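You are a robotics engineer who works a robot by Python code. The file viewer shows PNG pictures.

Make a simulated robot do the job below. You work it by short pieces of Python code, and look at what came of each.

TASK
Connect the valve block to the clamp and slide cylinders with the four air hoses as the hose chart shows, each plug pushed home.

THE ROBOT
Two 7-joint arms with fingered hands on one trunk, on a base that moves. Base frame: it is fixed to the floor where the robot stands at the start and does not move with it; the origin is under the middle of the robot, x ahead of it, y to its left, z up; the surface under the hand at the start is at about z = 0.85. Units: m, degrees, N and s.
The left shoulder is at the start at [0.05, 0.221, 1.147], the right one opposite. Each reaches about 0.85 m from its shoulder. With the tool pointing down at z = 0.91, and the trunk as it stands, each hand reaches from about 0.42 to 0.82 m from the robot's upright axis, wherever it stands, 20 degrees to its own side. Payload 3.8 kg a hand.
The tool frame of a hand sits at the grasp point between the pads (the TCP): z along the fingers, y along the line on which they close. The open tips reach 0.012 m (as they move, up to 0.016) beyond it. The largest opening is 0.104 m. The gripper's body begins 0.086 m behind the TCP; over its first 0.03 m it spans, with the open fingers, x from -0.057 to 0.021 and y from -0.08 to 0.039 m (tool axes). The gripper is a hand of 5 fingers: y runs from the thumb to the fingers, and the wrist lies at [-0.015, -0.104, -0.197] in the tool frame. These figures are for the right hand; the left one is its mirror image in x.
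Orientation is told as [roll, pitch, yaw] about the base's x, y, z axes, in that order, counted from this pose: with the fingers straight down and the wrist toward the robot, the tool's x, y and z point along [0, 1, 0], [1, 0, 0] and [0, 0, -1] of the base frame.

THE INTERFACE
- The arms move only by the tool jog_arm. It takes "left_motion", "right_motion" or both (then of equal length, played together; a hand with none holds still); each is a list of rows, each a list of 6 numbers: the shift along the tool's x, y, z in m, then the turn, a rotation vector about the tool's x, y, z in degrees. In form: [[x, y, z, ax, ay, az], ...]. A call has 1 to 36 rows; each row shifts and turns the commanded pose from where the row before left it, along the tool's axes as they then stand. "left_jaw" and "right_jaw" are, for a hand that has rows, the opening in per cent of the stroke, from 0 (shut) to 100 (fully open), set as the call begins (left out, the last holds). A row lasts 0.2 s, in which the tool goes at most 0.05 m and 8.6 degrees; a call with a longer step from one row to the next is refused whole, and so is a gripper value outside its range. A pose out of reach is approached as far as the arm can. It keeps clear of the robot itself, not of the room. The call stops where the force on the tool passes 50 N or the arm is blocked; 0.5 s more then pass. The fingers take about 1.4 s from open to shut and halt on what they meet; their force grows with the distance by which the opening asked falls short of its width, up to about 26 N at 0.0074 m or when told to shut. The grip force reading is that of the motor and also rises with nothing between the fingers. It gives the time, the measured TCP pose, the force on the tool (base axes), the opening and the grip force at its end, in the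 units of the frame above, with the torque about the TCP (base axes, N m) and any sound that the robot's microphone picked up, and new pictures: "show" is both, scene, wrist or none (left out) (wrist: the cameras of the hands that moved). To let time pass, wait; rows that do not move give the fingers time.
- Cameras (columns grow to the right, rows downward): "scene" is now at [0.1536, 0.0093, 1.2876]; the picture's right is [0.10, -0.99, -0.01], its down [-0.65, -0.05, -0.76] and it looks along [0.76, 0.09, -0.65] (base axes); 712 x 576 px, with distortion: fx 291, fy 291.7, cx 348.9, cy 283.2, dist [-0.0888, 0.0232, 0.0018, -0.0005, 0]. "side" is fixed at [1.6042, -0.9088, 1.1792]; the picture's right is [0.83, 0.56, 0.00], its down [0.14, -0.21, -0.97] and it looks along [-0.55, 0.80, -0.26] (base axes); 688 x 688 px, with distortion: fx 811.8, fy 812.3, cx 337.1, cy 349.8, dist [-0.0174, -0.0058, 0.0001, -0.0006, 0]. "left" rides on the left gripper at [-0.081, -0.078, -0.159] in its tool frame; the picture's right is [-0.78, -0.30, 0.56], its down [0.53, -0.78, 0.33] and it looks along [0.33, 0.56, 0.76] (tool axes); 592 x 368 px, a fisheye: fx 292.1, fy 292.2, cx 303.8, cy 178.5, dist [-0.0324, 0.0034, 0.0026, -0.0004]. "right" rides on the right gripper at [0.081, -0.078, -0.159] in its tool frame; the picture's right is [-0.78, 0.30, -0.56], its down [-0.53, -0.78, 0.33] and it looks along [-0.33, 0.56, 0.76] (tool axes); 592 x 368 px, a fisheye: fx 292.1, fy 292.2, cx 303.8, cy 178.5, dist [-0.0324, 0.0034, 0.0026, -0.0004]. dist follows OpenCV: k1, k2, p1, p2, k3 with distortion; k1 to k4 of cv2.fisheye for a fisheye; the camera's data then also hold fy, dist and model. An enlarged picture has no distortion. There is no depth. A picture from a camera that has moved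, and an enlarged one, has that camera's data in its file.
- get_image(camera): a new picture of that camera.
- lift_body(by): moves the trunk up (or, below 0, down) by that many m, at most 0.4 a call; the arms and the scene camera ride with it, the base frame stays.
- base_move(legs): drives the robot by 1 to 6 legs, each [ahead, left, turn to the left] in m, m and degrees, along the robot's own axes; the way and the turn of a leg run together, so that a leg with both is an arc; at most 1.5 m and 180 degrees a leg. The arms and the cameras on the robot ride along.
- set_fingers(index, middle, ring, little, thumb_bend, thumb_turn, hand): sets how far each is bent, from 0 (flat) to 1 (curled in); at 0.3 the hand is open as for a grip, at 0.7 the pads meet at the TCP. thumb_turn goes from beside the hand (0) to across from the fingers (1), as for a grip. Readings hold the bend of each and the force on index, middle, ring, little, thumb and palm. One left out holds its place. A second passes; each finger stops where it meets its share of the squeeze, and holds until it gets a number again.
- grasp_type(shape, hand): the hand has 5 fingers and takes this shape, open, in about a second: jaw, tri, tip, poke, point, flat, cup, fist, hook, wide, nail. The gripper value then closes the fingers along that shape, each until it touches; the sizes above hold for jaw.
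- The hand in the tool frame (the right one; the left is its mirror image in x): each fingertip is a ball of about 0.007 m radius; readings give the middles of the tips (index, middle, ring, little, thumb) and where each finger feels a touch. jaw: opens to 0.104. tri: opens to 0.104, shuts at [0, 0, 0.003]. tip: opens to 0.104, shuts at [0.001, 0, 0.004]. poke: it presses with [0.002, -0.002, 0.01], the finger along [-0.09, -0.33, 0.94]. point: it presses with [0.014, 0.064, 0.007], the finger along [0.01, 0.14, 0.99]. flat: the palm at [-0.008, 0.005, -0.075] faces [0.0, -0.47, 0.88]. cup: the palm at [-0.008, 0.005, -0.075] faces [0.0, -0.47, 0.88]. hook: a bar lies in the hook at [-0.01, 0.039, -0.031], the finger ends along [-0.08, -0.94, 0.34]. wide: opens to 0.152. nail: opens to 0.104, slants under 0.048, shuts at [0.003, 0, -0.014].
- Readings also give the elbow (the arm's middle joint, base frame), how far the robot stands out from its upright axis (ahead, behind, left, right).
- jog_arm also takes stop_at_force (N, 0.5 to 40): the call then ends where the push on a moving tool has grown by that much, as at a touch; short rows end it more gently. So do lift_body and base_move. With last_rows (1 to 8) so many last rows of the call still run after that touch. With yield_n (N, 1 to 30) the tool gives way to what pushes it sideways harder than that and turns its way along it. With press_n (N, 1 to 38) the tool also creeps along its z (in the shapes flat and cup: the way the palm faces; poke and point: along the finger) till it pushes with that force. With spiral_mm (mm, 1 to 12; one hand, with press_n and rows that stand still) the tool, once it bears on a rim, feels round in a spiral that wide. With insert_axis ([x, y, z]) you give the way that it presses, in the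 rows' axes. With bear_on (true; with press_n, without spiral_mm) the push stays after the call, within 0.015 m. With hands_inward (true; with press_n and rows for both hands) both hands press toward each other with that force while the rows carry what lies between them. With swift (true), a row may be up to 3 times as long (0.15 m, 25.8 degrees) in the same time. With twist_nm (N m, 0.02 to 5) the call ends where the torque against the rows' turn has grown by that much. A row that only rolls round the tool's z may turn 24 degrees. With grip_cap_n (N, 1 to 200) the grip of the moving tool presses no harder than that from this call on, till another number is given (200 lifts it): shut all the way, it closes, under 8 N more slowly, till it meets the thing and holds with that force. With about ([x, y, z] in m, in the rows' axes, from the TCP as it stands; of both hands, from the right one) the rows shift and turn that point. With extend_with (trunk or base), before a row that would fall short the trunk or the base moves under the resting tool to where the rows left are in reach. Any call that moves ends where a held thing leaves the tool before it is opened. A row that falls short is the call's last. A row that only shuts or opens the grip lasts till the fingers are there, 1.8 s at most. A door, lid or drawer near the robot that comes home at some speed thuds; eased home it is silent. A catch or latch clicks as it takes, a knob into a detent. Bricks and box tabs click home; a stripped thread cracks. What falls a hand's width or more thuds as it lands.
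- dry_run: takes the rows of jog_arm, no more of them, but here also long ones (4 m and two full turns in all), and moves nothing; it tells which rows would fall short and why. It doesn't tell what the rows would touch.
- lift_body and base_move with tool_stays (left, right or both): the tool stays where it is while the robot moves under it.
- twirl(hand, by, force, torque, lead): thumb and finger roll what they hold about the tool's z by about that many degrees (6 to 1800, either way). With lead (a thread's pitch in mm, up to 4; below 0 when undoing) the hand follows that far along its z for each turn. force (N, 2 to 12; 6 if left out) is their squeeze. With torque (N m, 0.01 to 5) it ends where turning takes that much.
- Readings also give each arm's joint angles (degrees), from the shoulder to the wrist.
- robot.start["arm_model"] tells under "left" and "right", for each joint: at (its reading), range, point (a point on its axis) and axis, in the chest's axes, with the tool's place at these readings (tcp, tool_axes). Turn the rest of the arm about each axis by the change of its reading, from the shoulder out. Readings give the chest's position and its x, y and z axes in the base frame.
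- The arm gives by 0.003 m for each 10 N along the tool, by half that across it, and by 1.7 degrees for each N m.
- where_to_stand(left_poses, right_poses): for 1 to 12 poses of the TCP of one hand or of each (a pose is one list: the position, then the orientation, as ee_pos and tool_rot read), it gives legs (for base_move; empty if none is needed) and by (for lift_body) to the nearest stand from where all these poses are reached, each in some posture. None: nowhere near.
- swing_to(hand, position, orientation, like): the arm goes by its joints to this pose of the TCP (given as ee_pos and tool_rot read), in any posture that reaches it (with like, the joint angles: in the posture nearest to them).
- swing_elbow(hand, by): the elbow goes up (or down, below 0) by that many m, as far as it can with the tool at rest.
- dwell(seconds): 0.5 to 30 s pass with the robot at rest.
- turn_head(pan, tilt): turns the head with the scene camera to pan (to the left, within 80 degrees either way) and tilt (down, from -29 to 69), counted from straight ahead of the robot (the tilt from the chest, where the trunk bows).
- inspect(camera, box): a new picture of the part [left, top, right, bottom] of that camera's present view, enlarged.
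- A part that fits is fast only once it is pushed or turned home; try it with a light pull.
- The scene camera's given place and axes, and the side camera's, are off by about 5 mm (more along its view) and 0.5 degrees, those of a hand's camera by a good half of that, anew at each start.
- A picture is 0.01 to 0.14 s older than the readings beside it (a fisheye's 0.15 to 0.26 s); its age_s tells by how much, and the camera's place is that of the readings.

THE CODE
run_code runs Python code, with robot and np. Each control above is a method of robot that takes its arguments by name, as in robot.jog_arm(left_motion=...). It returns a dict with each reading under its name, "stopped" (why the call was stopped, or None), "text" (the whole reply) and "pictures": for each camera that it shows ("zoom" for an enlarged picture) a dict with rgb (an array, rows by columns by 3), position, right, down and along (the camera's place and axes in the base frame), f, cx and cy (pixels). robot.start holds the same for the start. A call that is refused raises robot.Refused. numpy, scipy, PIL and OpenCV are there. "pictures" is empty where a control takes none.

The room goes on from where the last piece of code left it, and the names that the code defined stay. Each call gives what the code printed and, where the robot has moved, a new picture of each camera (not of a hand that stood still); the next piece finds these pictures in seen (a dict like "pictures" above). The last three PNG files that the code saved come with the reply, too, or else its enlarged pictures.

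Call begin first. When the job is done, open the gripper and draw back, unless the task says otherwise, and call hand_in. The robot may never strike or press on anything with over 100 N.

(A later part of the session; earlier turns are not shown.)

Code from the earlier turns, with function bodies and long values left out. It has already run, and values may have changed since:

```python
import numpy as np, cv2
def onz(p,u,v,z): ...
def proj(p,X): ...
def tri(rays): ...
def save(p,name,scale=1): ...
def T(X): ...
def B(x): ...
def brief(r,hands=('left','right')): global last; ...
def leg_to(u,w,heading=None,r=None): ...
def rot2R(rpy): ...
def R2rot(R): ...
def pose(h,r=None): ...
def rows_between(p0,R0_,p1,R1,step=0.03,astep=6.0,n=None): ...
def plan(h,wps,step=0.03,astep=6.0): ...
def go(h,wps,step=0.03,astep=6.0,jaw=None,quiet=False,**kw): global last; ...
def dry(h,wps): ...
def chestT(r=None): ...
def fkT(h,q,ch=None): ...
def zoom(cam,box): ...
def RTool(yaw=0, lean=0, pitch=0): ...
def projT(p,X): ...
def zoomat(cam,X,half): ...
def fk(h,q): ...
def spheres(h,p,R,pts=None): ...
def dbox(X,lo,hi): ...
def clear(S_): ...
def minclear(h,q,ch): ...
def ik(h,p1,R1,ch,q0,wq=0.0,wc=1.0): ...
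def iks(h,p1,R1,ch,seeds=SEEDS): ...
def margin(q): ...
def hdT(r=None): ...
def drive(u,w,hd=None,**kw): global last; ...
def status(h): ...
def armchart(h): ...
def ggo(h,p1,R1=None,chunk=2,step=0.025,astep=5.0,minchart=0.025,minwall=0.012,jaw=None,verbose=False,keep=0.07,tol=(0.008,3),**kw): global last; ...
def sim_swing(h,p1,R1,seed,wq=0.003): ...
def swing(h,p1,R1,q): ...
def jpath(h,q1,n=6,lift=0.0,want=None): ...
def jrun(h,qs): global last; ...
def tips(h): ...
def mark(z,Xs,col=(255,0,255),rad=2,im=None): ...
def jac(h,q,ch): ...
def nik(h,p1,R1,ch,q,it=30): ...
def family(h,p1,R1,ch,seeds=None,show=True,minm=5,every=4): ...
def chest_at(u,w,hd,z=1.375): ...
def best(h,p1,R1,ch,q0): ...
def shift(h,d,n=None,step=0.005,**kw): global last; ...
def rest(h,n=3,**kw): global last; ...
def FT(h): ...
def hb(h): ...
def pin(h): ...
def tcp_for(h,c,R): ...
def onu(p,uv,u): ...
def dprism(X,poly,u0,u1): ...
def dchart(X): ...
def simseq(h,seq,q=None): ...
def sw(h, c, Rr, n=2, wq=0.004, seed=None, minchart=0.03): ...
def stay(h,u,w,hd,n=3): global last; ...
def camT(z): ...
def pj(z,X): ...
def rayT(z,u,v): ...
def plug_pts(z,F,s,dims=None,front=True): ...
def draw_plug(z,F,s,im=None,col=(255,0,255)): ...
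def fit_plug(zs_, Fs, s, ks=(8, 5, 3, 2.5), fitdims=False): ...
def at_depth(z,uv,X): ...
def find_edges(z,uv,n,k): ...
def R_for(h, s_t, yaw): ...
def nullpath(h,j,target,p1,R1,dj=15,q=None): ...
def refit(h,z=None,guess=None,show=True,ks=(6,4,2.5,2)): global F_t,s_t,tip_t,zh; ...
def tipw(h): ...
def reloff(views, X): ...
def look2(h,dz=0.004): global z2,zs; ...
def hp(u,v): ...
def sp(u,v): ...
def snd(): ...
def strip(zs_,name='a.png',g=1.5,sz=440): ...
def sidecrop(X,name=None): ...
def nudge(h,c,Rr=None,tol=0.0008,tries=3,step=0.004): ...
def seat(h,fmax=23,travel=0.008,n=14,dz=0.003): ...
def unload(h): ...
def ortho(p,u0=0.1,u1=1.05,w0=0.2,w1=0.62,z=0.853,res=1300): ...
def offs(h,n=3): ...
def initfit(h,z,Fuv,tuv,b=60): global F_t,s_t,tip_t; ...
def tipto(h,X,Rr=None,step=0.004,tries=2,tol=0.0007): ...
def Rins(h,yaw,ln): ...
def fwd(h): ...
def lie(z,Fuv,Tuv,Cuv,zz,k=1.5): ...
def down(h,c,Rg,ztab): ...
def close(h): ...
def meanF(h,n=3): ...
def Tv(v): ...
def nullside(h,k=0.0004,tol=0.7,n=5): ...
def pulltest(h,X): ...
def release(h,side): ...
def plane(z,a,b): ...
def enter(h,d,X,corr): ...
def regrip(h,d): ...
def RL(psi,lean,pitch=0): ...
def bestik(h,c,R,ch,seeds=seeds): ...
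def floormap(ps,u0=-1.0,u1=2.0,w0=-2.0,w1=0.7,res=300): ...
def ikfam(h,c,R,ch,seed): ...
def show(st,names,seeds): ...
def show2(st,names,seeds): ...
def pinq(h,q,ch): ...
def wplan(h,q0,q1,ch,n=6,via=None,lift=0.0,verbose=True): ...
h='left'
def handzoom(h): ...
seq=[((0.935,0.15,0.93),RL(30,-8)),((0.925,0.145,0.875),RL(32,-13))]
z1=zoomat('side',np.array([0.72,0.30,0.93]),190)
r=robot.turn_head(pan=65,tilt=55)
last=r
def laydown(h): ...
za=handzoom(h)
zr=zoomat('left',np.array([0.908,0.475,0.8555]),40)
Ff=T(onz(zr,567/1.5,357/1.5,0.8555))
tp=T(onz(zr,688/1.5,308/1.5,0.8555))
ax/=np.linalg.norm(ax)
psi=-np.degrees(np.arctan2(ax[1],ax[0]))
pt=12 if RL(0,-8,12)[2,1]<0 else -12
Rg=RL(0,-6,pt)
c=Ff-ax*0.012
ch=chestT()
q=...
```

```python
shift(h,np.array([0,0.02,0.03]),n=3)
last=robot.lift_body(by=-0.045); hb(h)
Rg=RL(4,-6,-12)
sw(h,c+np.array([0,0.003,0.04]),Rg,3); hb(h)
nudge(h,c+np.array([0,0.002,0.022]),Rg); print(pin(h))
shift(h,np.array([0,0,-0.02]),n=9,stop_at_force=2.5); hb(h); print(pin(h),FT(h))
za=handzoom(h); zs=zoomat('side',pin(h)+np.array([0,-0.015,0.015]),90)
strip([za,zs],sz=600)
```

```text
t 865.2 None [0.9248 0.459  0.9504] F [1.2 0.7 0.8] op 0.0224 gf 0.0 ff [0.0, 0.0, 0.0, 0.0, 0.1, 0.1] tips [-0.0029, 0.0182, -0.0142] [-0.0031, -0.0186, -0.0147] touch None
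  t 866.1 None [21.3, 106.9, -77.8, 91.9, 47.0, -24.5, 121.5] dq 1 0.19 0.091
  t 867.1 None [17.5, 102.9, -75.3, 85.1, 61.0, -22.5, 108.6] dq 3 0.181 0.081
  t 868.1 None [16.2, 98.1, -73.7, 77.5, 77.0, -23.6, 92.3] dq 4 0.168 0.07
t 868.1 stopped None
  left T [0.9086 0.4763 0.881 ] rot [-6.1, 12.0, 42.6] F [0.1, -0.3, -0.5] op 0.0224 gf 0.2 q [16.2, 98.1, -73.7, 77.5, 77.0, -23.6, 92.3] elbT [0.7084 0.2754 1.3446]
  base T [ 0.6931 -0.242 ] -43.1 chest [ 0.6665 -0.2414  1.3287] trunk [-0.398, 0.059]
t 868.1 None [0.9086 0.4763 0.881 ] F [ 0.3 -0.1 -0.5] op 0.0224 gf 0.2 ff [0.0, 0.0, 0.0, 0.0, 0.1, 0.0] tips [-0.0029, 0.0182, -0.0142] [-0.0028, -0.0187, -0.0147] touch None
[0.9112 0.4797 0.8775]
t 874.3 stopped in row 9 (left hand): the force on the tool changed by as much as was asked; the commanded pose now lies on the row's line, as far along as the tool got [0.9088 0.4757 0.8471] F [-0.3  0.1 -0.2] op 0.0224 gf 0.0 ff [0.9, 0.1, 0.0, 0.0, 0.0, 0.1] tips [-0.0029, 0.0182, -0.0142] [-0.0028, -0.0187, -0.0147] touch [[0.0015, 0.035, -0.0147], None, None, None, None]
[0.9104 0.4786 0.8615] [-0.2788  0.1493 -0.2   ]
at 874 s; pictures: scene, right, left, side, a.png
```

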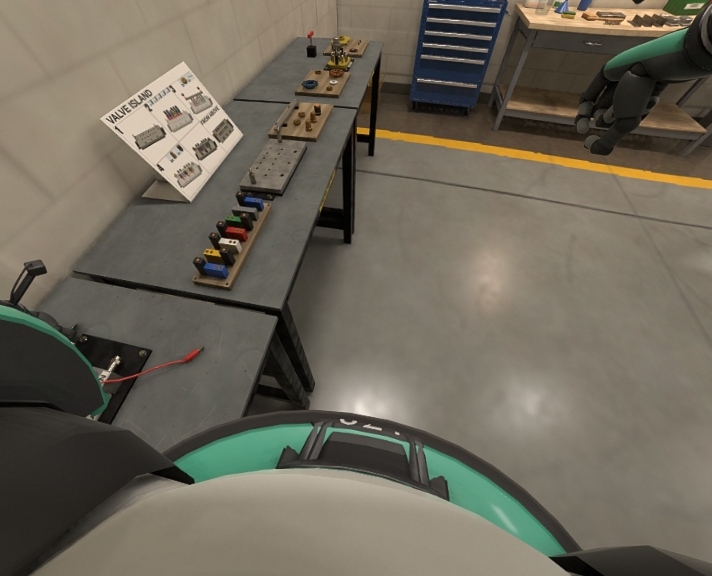

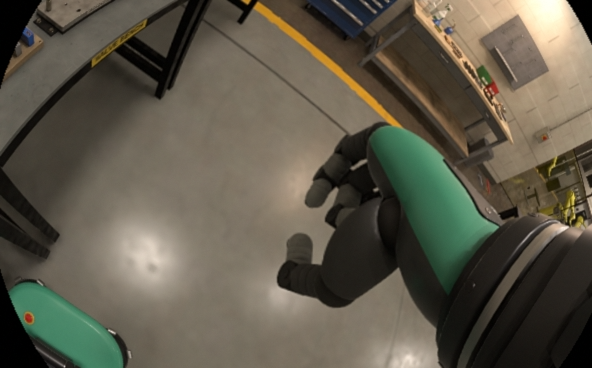

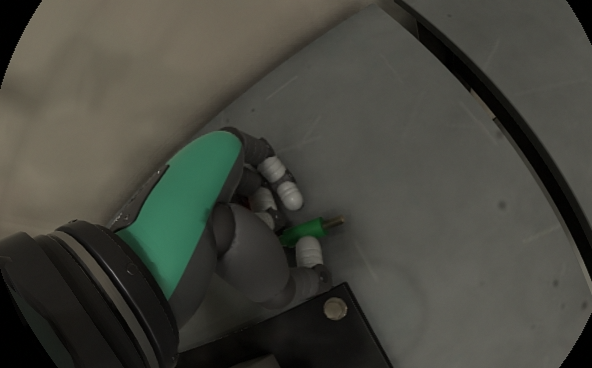

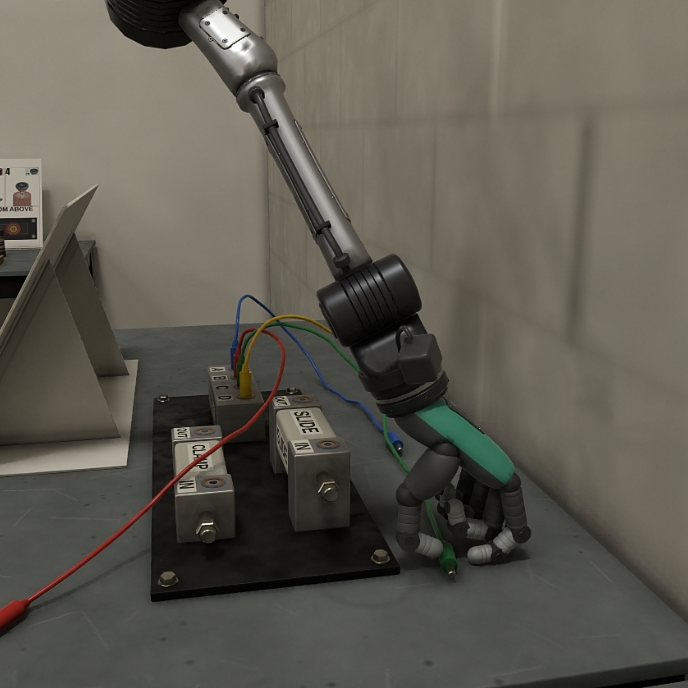

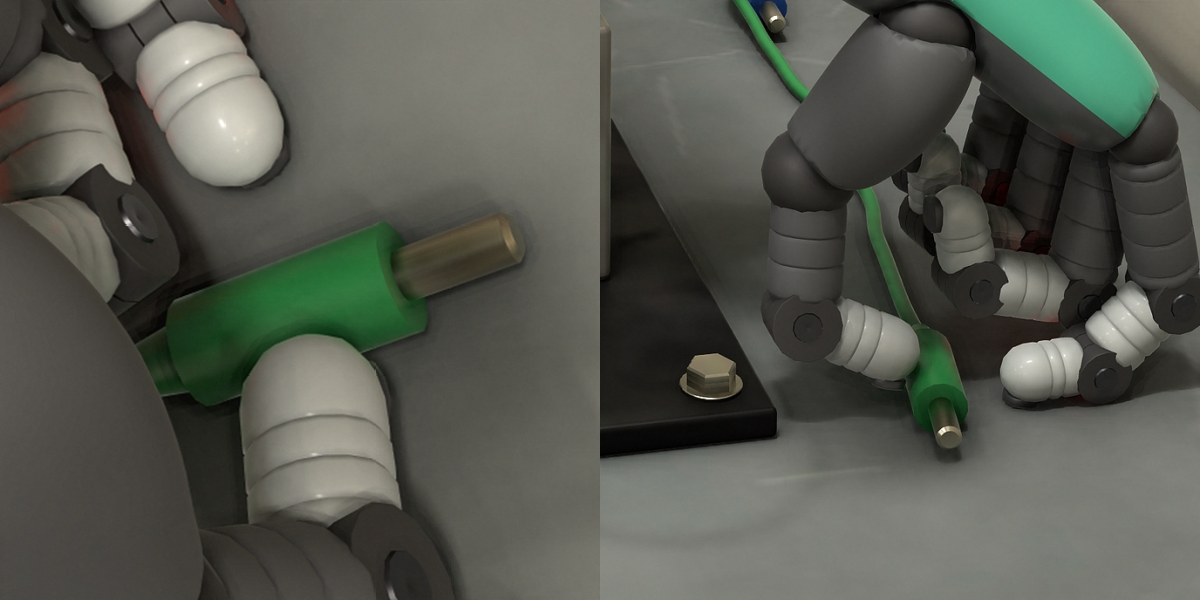

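```python
shift(h,np.array([0.001,0.017,0.0005]),n=5,stop_at_force=4); hb(h)
pn=pin(h)
Rg=RL(9,-8,0)
nudge(h,pn+np.array([0.001,-0.006,0.003]),Rg); print(pin(h))
shift(h,np.array([0,0,-0.010]),n=6,stop_at_force=3); hb(h); print(pin(h),FT(h))
za=handzoom(h); zs=zoomat('side',pin(h)+np.array([0,-0.015,0.015]),90)
strip([za,zs],sz=600)
```

```text
t 875.7 None [0.9096 0.4934 0.8468] F [-1.5  0.1  0.7] op 0.0224 gf 0.0 ff [0.9, 0.0, 0.1, 0.0, 0.1, 0.0] tips [-0.0029, 0.0182, -0.0142] [-0.0028, -0.0187, -0.0147] touch [[0.0005, 0.0351, -0.0159], None, None, None, None]
[0.9124 0.4909 0.8643]
t 880.7 stopped in row 6 (left hand): the force on the tool changed by as much as was asked; the commanded pose now lies on the row's line, as far along as the tool got [0.9118 0.4925 0.8436] F [-0.1 -0.5  2.9] op 0.0217 gf 0.0 ff [0.1, 0.0, 0.1, 0.0, 2.3, 0.0] tips [-0.0029, 0.0182, -0.0142] [-0.0028, -0.0187, -0.0147] touch [None, None, None, None, [0.0021, -0.0197, -0.0069]]
[0.9127 0.4923 0.8584] [-0.0845 -0.4928  2.9   ]
at 881 s; pictures: scene, left, side, a.png
```

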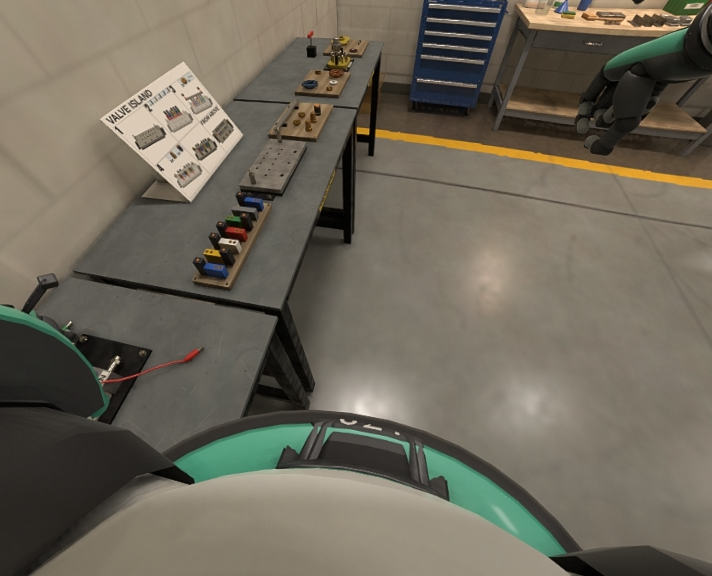

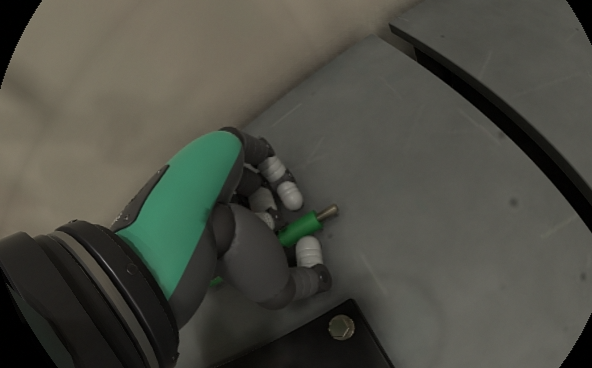

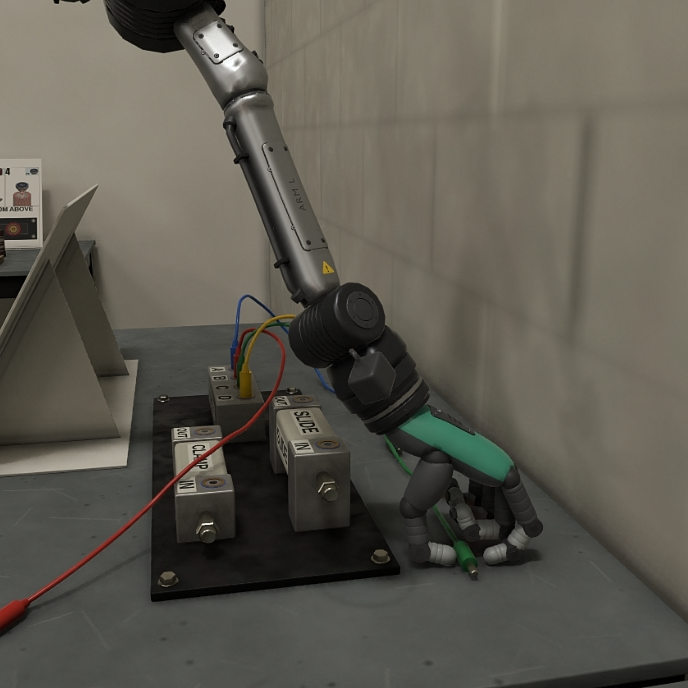

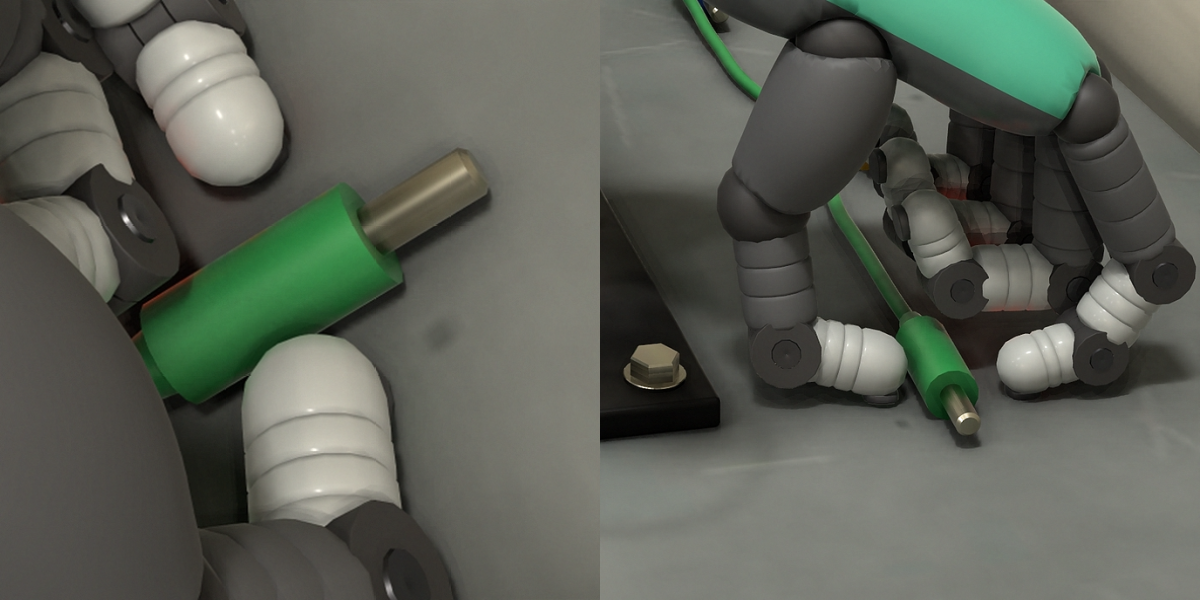

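```python
shift(h,np.array([-0.002,-0.001,0.0005]),n=1)
close(h)
shift(h,np.array([0,0,0.024]),n=6); hb(h)
za=handzoom(h)
sw(h,np.array([0.925,0.47,0.98]),RL(3,-10),2)
last=robot.lift_body(by=0.045)
sw(h,np.array([0.945,0.43,1.11]),RL(-2,-10),2)
sw(h,np.array([0.96,0.41,1.19]),RL(-2,-10),2); hb(h)
zs=zoomat('side',np.array([0.72,0.42,1.0]),190)
strip([za,zs],sz=680)
```

```text
t 884.3 None [0.91   0.4909 0.8417] F [ 0.3 -0.6  3.2] op 0.0088 gf 9.6 ff [9.3, 0.0, 0.0, 0.1, 10.0, 0.0] tips [-0.0038, 0.0095, -0.0139] [-0.003, -0.0131, -0.0157] touch [[-0.0035, 0.0063, -0.0145], None, None, None, [-0.0017, -0.0073, -0.0148]]
[0.9109 0.4906 0.8565]
t 885.8 None [0.9092 0.4912 0.8667] F [ 0.8  0.5 -0.7] op 0.0082 gf 9.9 ff [7.6, 0.0, 0.1, 0.0, 7.4, 0.0] tips [-0.003, 0.0098, -0.0148] [-0.003, -0.0131, -0.0157] touch [[-0.0034, 0.0048, -0.0143], None, None, None, [-0.002, -0.0066, -0.0146]]
  t 887.0 None [15.1, 104.4, -74.4, 89.6, 35.7, -26.2, 133.1] dq 1 0.185 0.081
  t 888.0 None [15.5, 112.2, -70.9, 97.3, 44.2, -30.0, 129.7] dq 1 0.203 0.092
t 888.0 stopped None
  left T [0.9262 0.4697 0.9663] rot [-10.2, 0.0, 43.7] F [-0.1, -0.4, -0.4] op 0.0081 gf 10.1 q [15.5, 112.2, -70.9, 97.3, 44.2, -30.0, 129.7] elbT [0.692  0.2614 1.413 ]
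  base T [ 0.693 -0.242] -43.1 chest [ 0.6664 -0.2419  1.3287] trunk [-0.398, 0.058]
  t 890.5 None [25.5, 116.5, -71.8, 104.5, 51.0, -39.1, 122.3] dq 0 0.246 0.113
  t 891.4 None [26.5, 121.3, -66.5, 110.3, 57.3, -46.2, 120.3] dq 0 0.255 0.134
t 891.4 stopped None
  left T [0.9429 0.4278 1.0948] rot [-9.8, 0.0, 48.7] F [0.4, 0.2, 0.4] op 0.0081 gf 10.6 q [26.5, 121.3, -66.5, 110.3, 57.3, -46.2, 120.3] elbT [0.6591 0.2437 1.4945]
  base T [ 0.693 -0.242] -43.1 chest [ 0.6638 -0.2421  1.3706] trunk [-0.443, 0.013]
  t 892.8 None [35.9, 123.0, -66.2, 113.2, 61.0, -53.5, 113.4] dq 1 0.257 0.143
  t 893.8 None [46.5, 123.3, -64.9, 114.3, 64.5, -62.9, 105.7] dq 0 0.254 0.151
t 893.8 stopped None
  left T [0.9599 0.4114 1.178 ] rot [-10.1, -0.1, 48.6] F [0.4, -0.1, 0.0] op 0.0081 gf 10.1 q [46.5, 123.3, -64.9, 114.3, 64.5, -62.9, 105.7] elbT [0.6118 0.2381 1.4789]
  base T [ 0.6931 -0.242 ] -43.1 chest [ 0.6641 -0.2413  1.3742] trunk [-0.443, 0.013]
t 893.8 None [0.9599 0.4114 1.178 ] F [0.4 0.2 0. ] op 0.0081 gf 10.1 ff [7.5, 0.0, 0.0, 0.0, 7.5, 0.0] tips [-0.004, 0.0103, -0.0137] [-0.003, -0.0131, -0.0157] touch [[-0.0044, 0.005, -0.0142], None, None, None, [-0.0033, -0.0077, -0.0148]]
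at 894 s; pictures: scene, right, left, side, a.png
```

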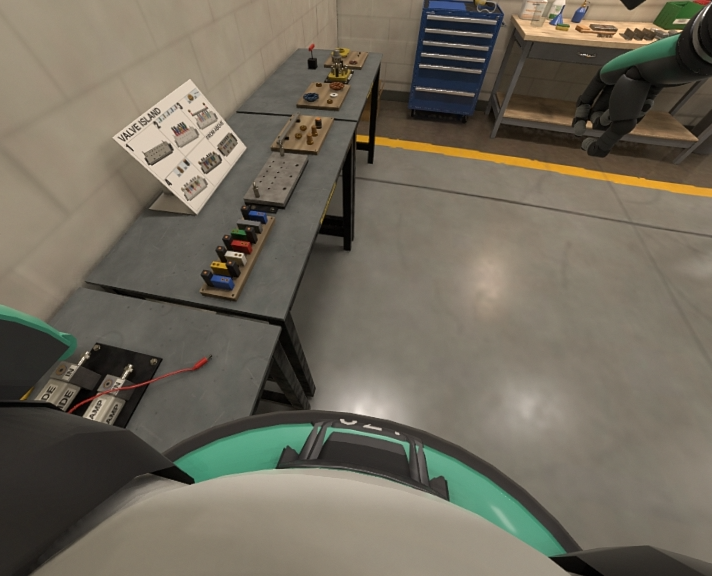

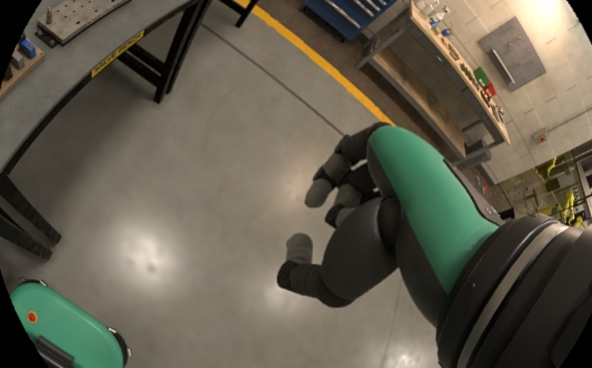

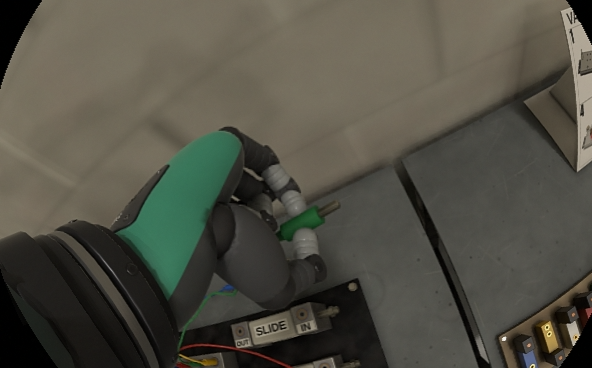

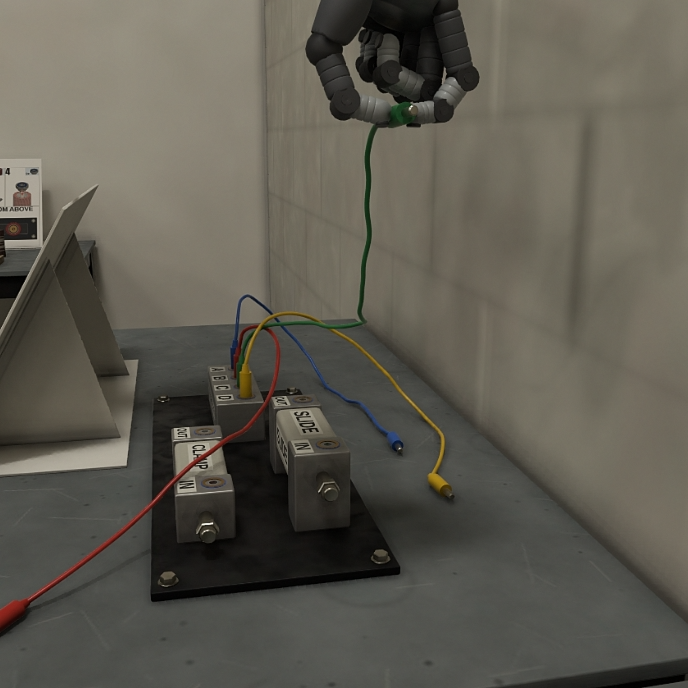

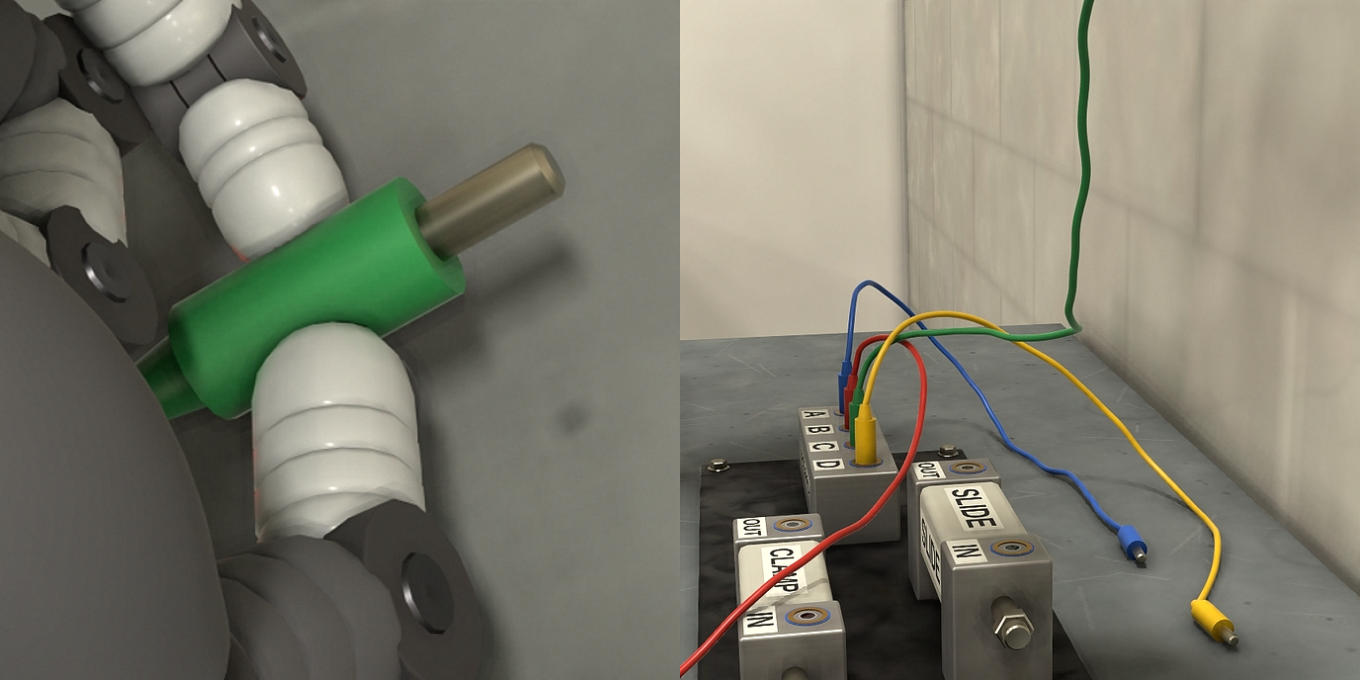

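```python
print(h,pin(h),last['left_joint angles'],status(h)); ch=chestT(); print(ch[0])
q=np.array(last['left_joint angles'],float)
for c,psi,ln in [((0.96,0.33,1.14),5,-10),((0.955,0.22,1.05),20,-10),((0.91,0.12,0.96),35,-11),((0.87,0.08,0.90),45,-12),((0.87,0.08,0.858),45,-12)]:
    R=RL(psi,ln); qn,e,_=ik(h,tcp_for(h,c,R),R,ch,q,wq=0.004); print(c,qn.round(0),round(e,2),minclear(h,qn,ch)); q=qn
ps=robot.get_image(camera='side')['pictures']['side']; save(ps,'a.png',1.5)
pl=robot.get_image(camera='left')['pictures']['left']; save(pl,'b.png',1.5)
pc=robot.get_image(camera='scene')['pictures']['scene']; save(pc,'c.png',1.3)
```

```text
left [0.9603 0.4114 1.1928] [46.5, 123.3, -64.9, 114.3, 64.5, -62.9, 105.7] {'chart': 0.254, 'wall': 0.151, 'table': 0.35, 'valve': 0.415, 'slide': 0.281, 'clamp': 0.317, 'card': 0.244}
[ 0.6641 -0.2413  1.3742]
(0.96, 0.33, 1.14) [ 47. 122. -72. 128.  52. -62. 118.] 0.0 {'chart': 0.25, 'wall': 0.232, 'table': 0.298, 'valve': 0.374, 'slide': 0.229, 'clamp': 0.257, 'card': 0.226}
(0.955, 0.22, 1.05) [ 42. 112. -84. 139.  25. -62. 133.] 0.0 {'chart': 0.189, 'wall': 0.268, 'table': 0.208, 'valve': 0.326, 'slide': 0.177, 'clamp': 0.168, 'card': 0.225}
(0.91, 0.12, 0.96) [ 30.  95. -96. 139.  -7. -69. 147.] 0.0 {'chart': 0.115, 'wall': 0.257, 'table': 0.118, 'valve': 0.289, 'slide': 0.196, 'clamp': 0.121, 'card': 0.3}
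(0.87, 0.08, 0.9) [ 18.  84. -98. 131. -25. -69. 151.] 0.0 {'chart': 0.068, 'wall': 0.263, 'table': 0.057, 'valve': 0.267, 'slide': 0.219, 'clamp': 0.127, 'card': 0.355}
(0.87, 0.08, 0.858) [  31.   76. -114.  122.  -25.  -69.  157.] 0.01 {'chart': 0.063, 'wall': 0.273, 'table': 0.015, 'valve': 0.262, 'slide': 0.216, 'clamp': 0.121, 'card': 0.355}
at 895 s; pictures: a.png, b.png, c.png
```

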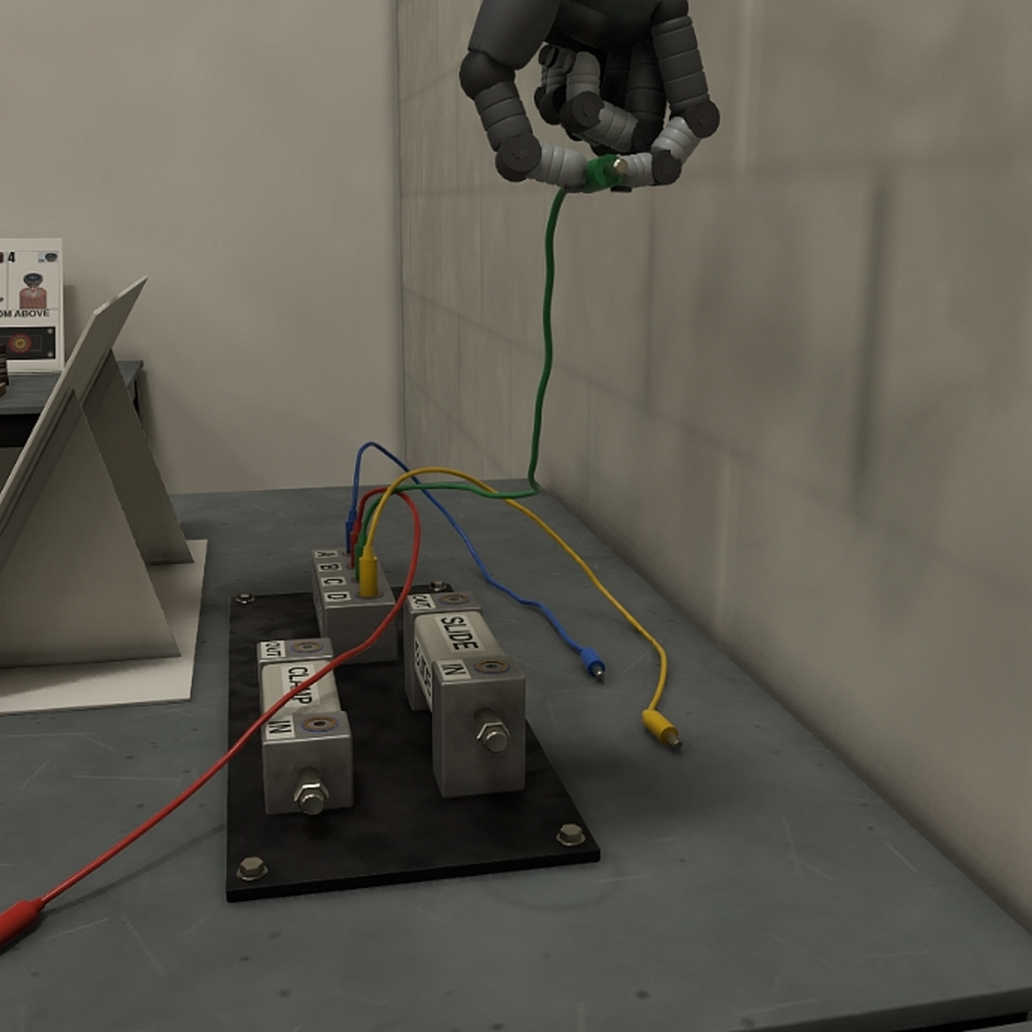

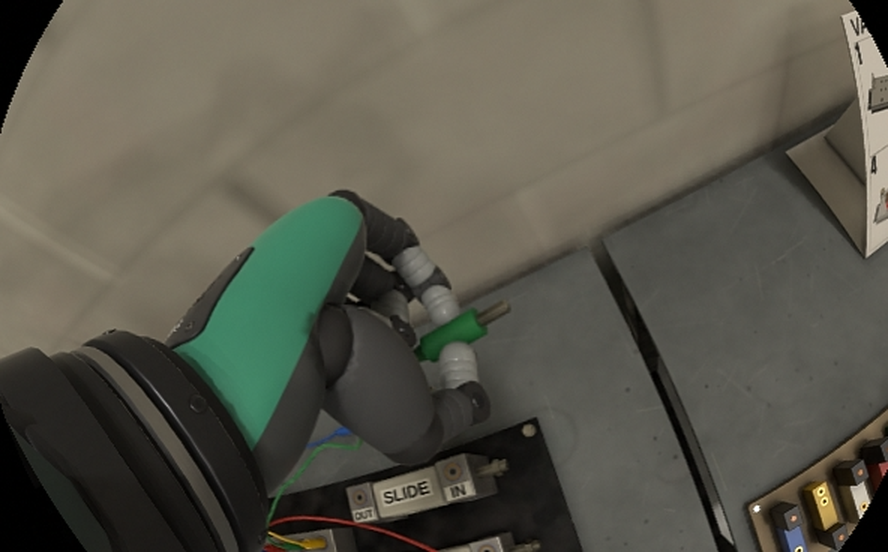

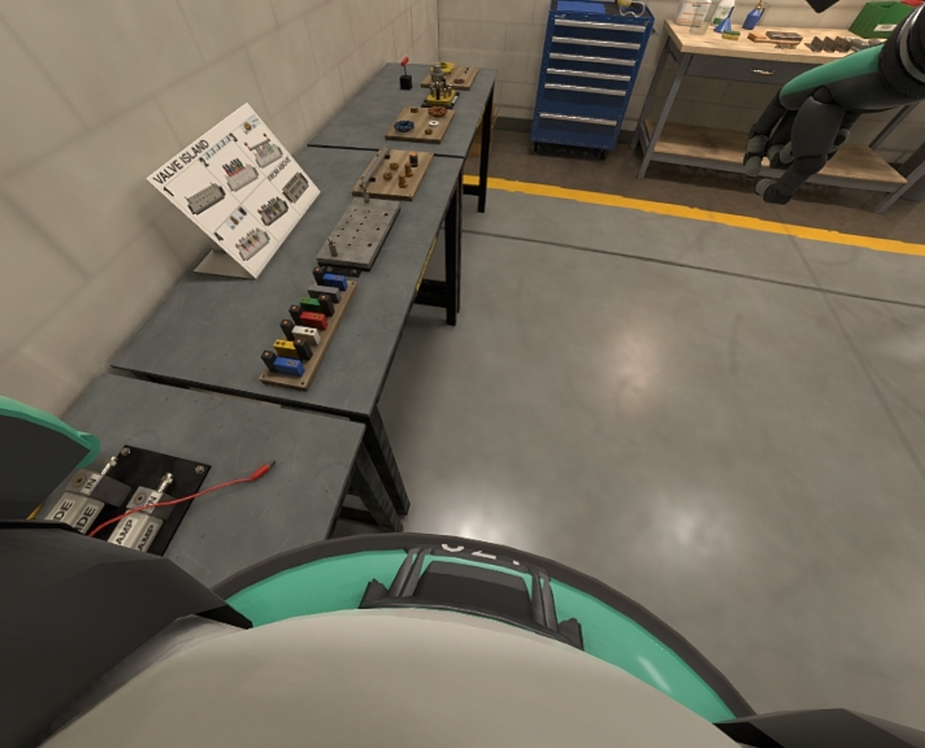

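```python
sw(h,(0.96,0.33,1.14),RL(5,-10),n=1); print(FT(h).round(1))
sw(h,(0.955,0.22,1.05),RL(20,-10),n=2); hb(h)
```

```text
t 896.9 None [46.0, 122.7, -70.8, 128.7, 52.6, -61.9, 118.2] dq 1 0.25 0.233
t 896.9 stopped None
  left T [0.9601 0.3288 1.127 ] rot [-10.1, 0.0, 41.7] F [-1.1, 0.2, 0.2] op 0.0081 gf 9.6 q [46.0, 122.7, -70.8, 128.7, 52.6, -61.9, 118.2] elbT [0.6126 0.2394 1.4725]
  base T [ 0.6931 -0.242 ] -43.1 chest [ 0.6646 -0.2408  1.3721] trunk [-0.443, 0.013]
[-0.9 -0.6  0.2]
  t 899.3 None [43.6, 119.2, -76.4, 135.5, 39.8, -60.6, 126.3] dq 1 0.223 0.281
  t 900.3 None [40.3, 112.0, -81.9, 139.2, 25.6, -62.3, 133.6] dq 1 0.19 0.268
t 900.3 stopped None
  left T [0.9541 0.2211 1.036 ] rot [-10.0, 0.1, 26.7] F [0.5, 0.0, -0.5] op 0.0081 gf 10.0 q [40.3, 112.0, -81.9, 139.2, 25.6, -62.3, 133.6] elbT [0.65   0.2613 1.436 ]
  base T [ 0.6931 -0.242 ] -43.1 chest [ 0.6647 -0.241   1.3721] trunk [-0.443, 0.013]
t 900.3 None [0.9541 0.2211 1.036 ] F [ 0.4  0.3 -0.5] op 0.0081 gf 10.0 ff [7.4, 0.0, 0.0, 0.1, 7.3, 0.0] tips [-0.004, 0.0103, -0.0137] [-0.003, -0.0131, -0.0157] touch [[-0.0039, 0.005, -0.0135], None, None, None, [-0.0026, -0.0068, -0.0149]]
at 900 s; pictures: scene, left, side
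```

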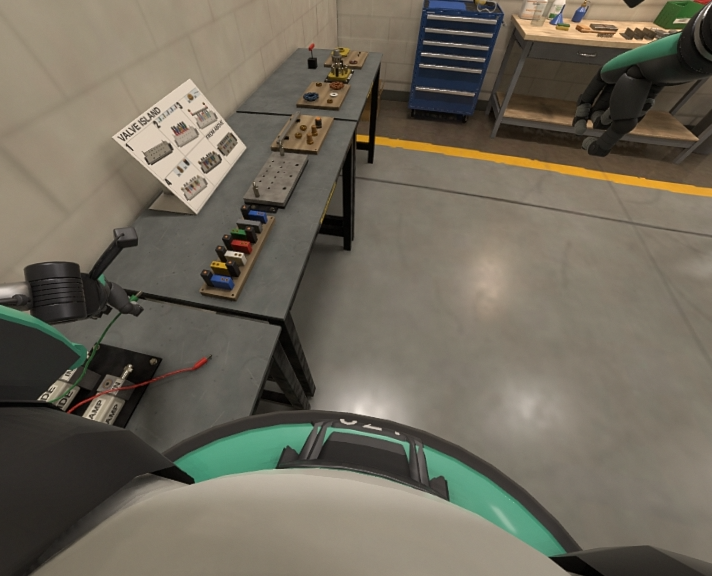

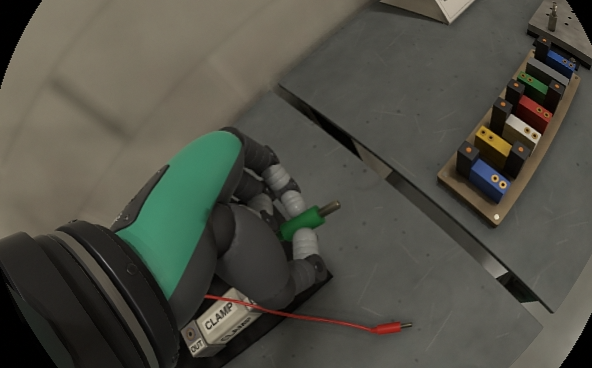

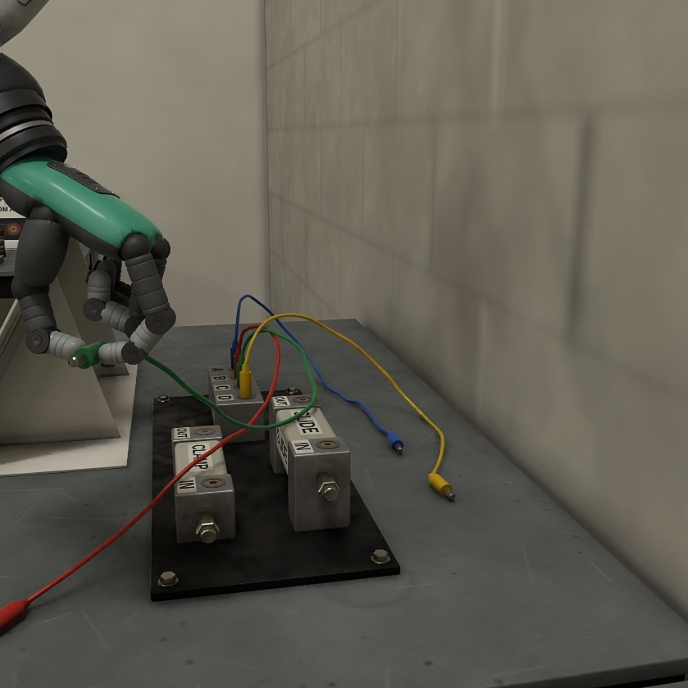

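```python
sw(h,(0.945,0.11,1.0),RL(35,-11),n=2); hb(h)
save(zoom('side',[60,260,400,600]),'a.png',1.3)
```

```text
t 901.6 None [37.1, 105.5, -85.4, 142.7, 14.2, -66.4, 137.5] dq 1 0.169 0.261
  t 902.6 None [33.5, 96.6, -88.1, 143.8, 4.1, -70.9, 139.0] dq 1 0.152 0.256
t 902.6 stopped None
  left T [0.9454 0.1096 0.9853] rot [-11.2, 0.0, 11.5] F [-0.1, -0.1, -0.4] op 0.008 gf 10.3 q [33.5, 96.6, -88.1, 143.8, 4.1, -70.9, 139.0] elbT [0.6985 0.272  1.3755]
  base T [ 0.6931 -0.242 ] -43.1 chest [ 0.6645 -0.241   1.3721] trunk [-0.443, 0.013]
t 902.6 None [0.9454 0.1096 0.9853] F [-0.  -0.1 -0.4] op 0.008 gf 10.3 ff [7.4, 0.1, 0.0, 0.0, 7.4, 0.0] tips [-0.004, 0.0103, -0.0137] [-0.003, -0.0131, -0.0157] touch [[-0.0044, 0.0055, -0.0136], None, None, None, [-0.0023, -0.0068, -0.0149]]
at 903 s; pictures: scene, left, side, a.png
```

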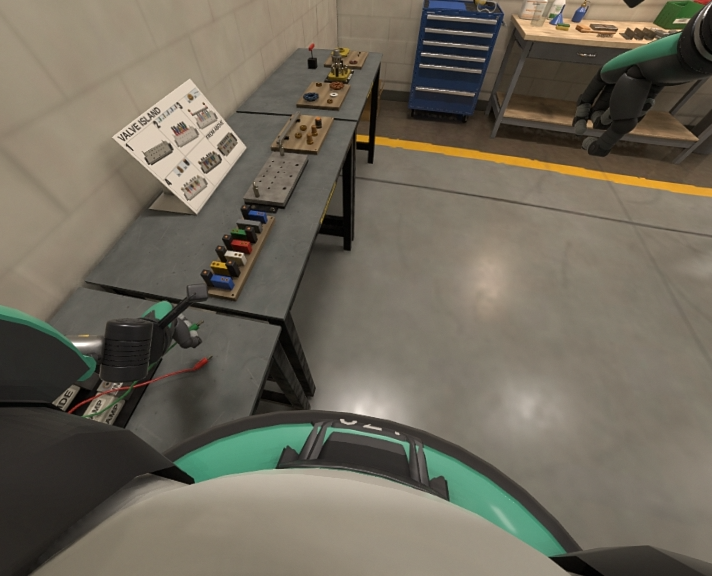

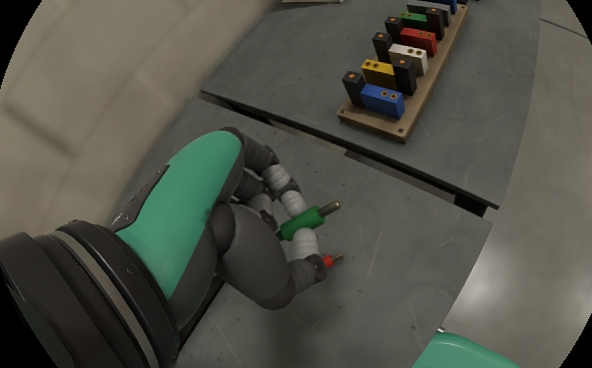

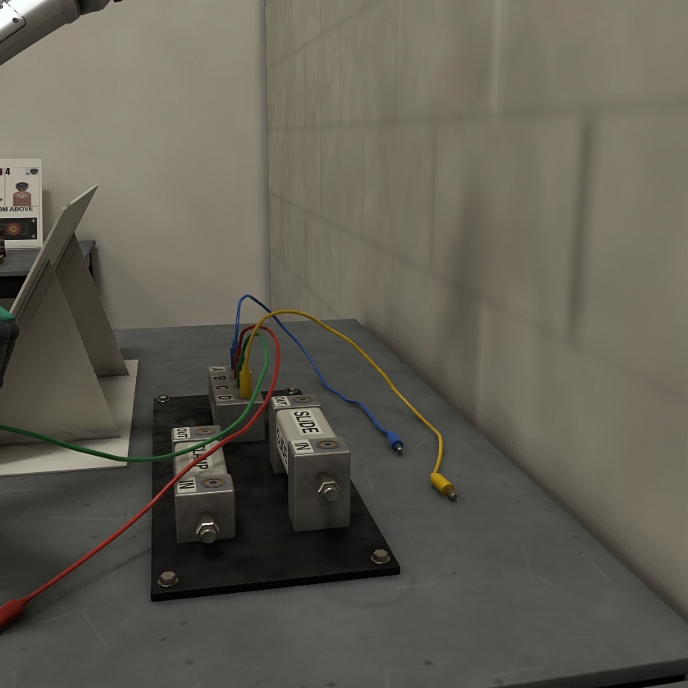

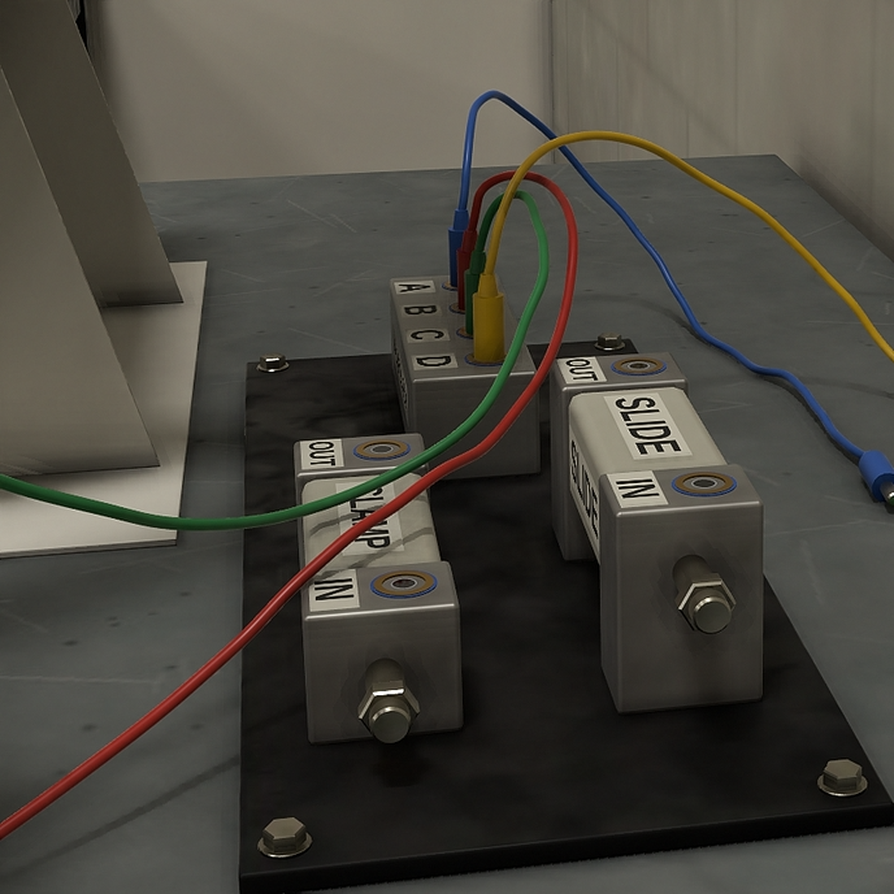

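```python
sw(h,(0.895,0.08,0.92),RL(43,-12),n=2); hb(h)
nudge(h,np.array([0.885,0.075,0.870]),RL(45,-12),step=0.008); print(pin(h),status(h),last['left_joint angles']); hb(h)
save(handzoom(h),'a.png')
```

```text
t 905.1 None [28.0, 91.6, -93.1, 140.1, -8.0, -70.4, 143.9] dq 0 0.12 0.257
  t 906.0 None [23.1, 85.7, -96.9, 134.7, -18.0, -69.8, 147.7] dq 1 0.09 0.261
t 906.0 stopped None
  left T [0.8954 0.0793 0.9053] rot [-12.0, 0.1, 3.5] F [0.2, 0.1, 0.4] op 0.008 gf 10.0 q [23.1, 85.7, -96.9, 134.7, -18.0, -69.8, 147.7] elbT [0.7161 0.268  1.3218]
  base T [ 0.6931 -0.242 ] -43.1 chest [ 0.6644 -0.241   1.3721] trunk [-0.443, 0.013]
t 906.0 None [0.8954 0.0793 0.9053] F [0.1 0.2 0.4] op 0.008 gf 10.0 ff [7.3, 0.0, 0.0, 0.1, 7.4, 0.0] tips [-0.004, 0.0103, -0.0137] [-0.003, -0.0131, -0.0157] touch [[-0.0037, 0.0052, -0.0141], None, None, None, [-0.0035, -0.0064, -0.0149]]
[0.8847 0.0751 0.8701] {'chart': 0.068, 'wall': 0.269, 'table': 0.027, 'valve': 0.277, 'slide': 0.221, 'clamp': 0.128, 'card': 0.345} [19.7, 78.3, -98.1, 125.2, -23.1, -68.2, 151.3]
t 910.8 None [0.8847 0.075  0.8553] F [ 0.5 -0.1  0.6] op 0.008 gf 10.9 ff [7.3, 0.1, 0.0, 0.0, 7.4, 0.0] tips [-0.004, 0.0103, -0.0137] [-0.003, -0.0131, -0.0157] touch [[-0.0035, 0.0054, -0.0136], None, None, None, [-0.0033, -0.007, -0.0151]]
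at 911 s; pictures: scene, left, side, a.png
```

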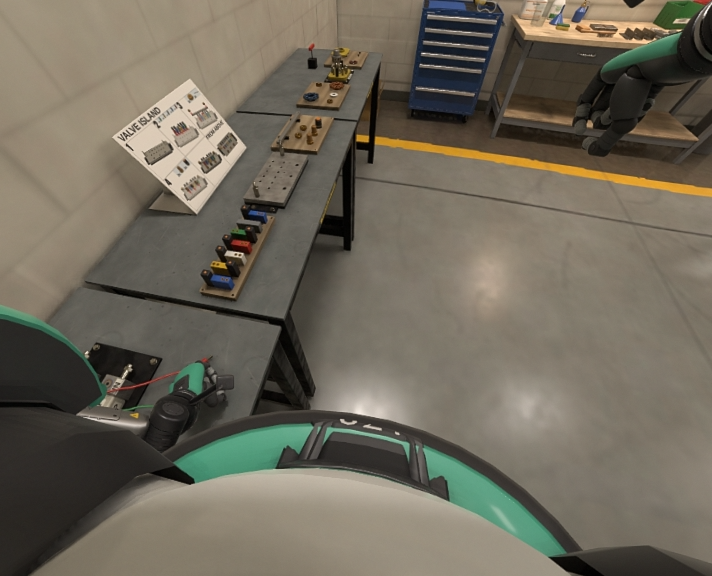

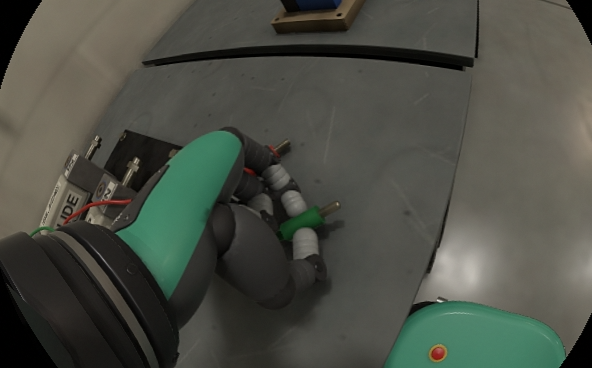

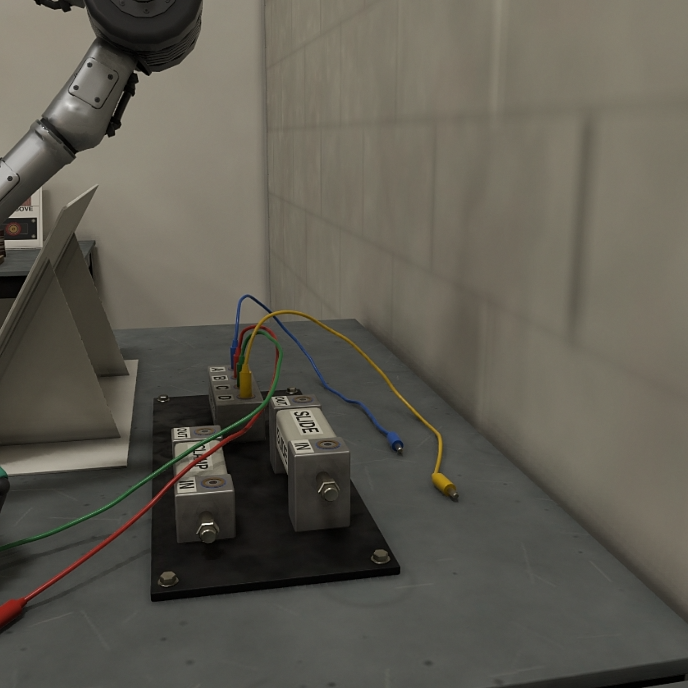

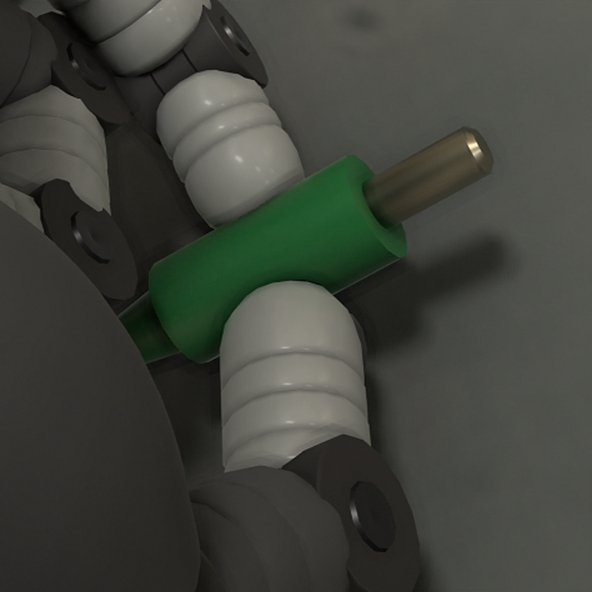

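```python
laydown(h); print(pin(h)); z=handzoom(h); save(z,'a.png')
```

```text
t 913.0 stopped in row 8 (left hand): the force on the tool changed by as much as was asked; the commanded pose now lies on the row's line, as far along as the tool got [0.8847 0.075  0.8419] F [-0.4 -0.1  1.9] op 0.0082 gf 9.9 ff [7.9, 0.0, 0.1, 0.0, 8.5, 0.0] tips [-0.004, 0.0103, -0.0137] [-0.003, -0.0131, -0.0157] touch [[-0.0045, 0.0046, -0.0154], None, None, None, [-0.0034, -0.0068, -0.0148]]
[0.8847 0.0751 0.8567]
t 916.5 None [0.8859 0.0746 0.8719] F [ 0.4 -0.4  0.1] op 0.022 gf 0.1 ff [0.0, 0.0, 0.0, 0.0, 0.1, 0.0] tips [-0.0017, 0.0175, -0.0129] [-0.0026, -0.0185, -0.0145] touch None
[0.8859 0.0747 0.8867]
at 917 s; pictures: scene, left, side, a.png
```

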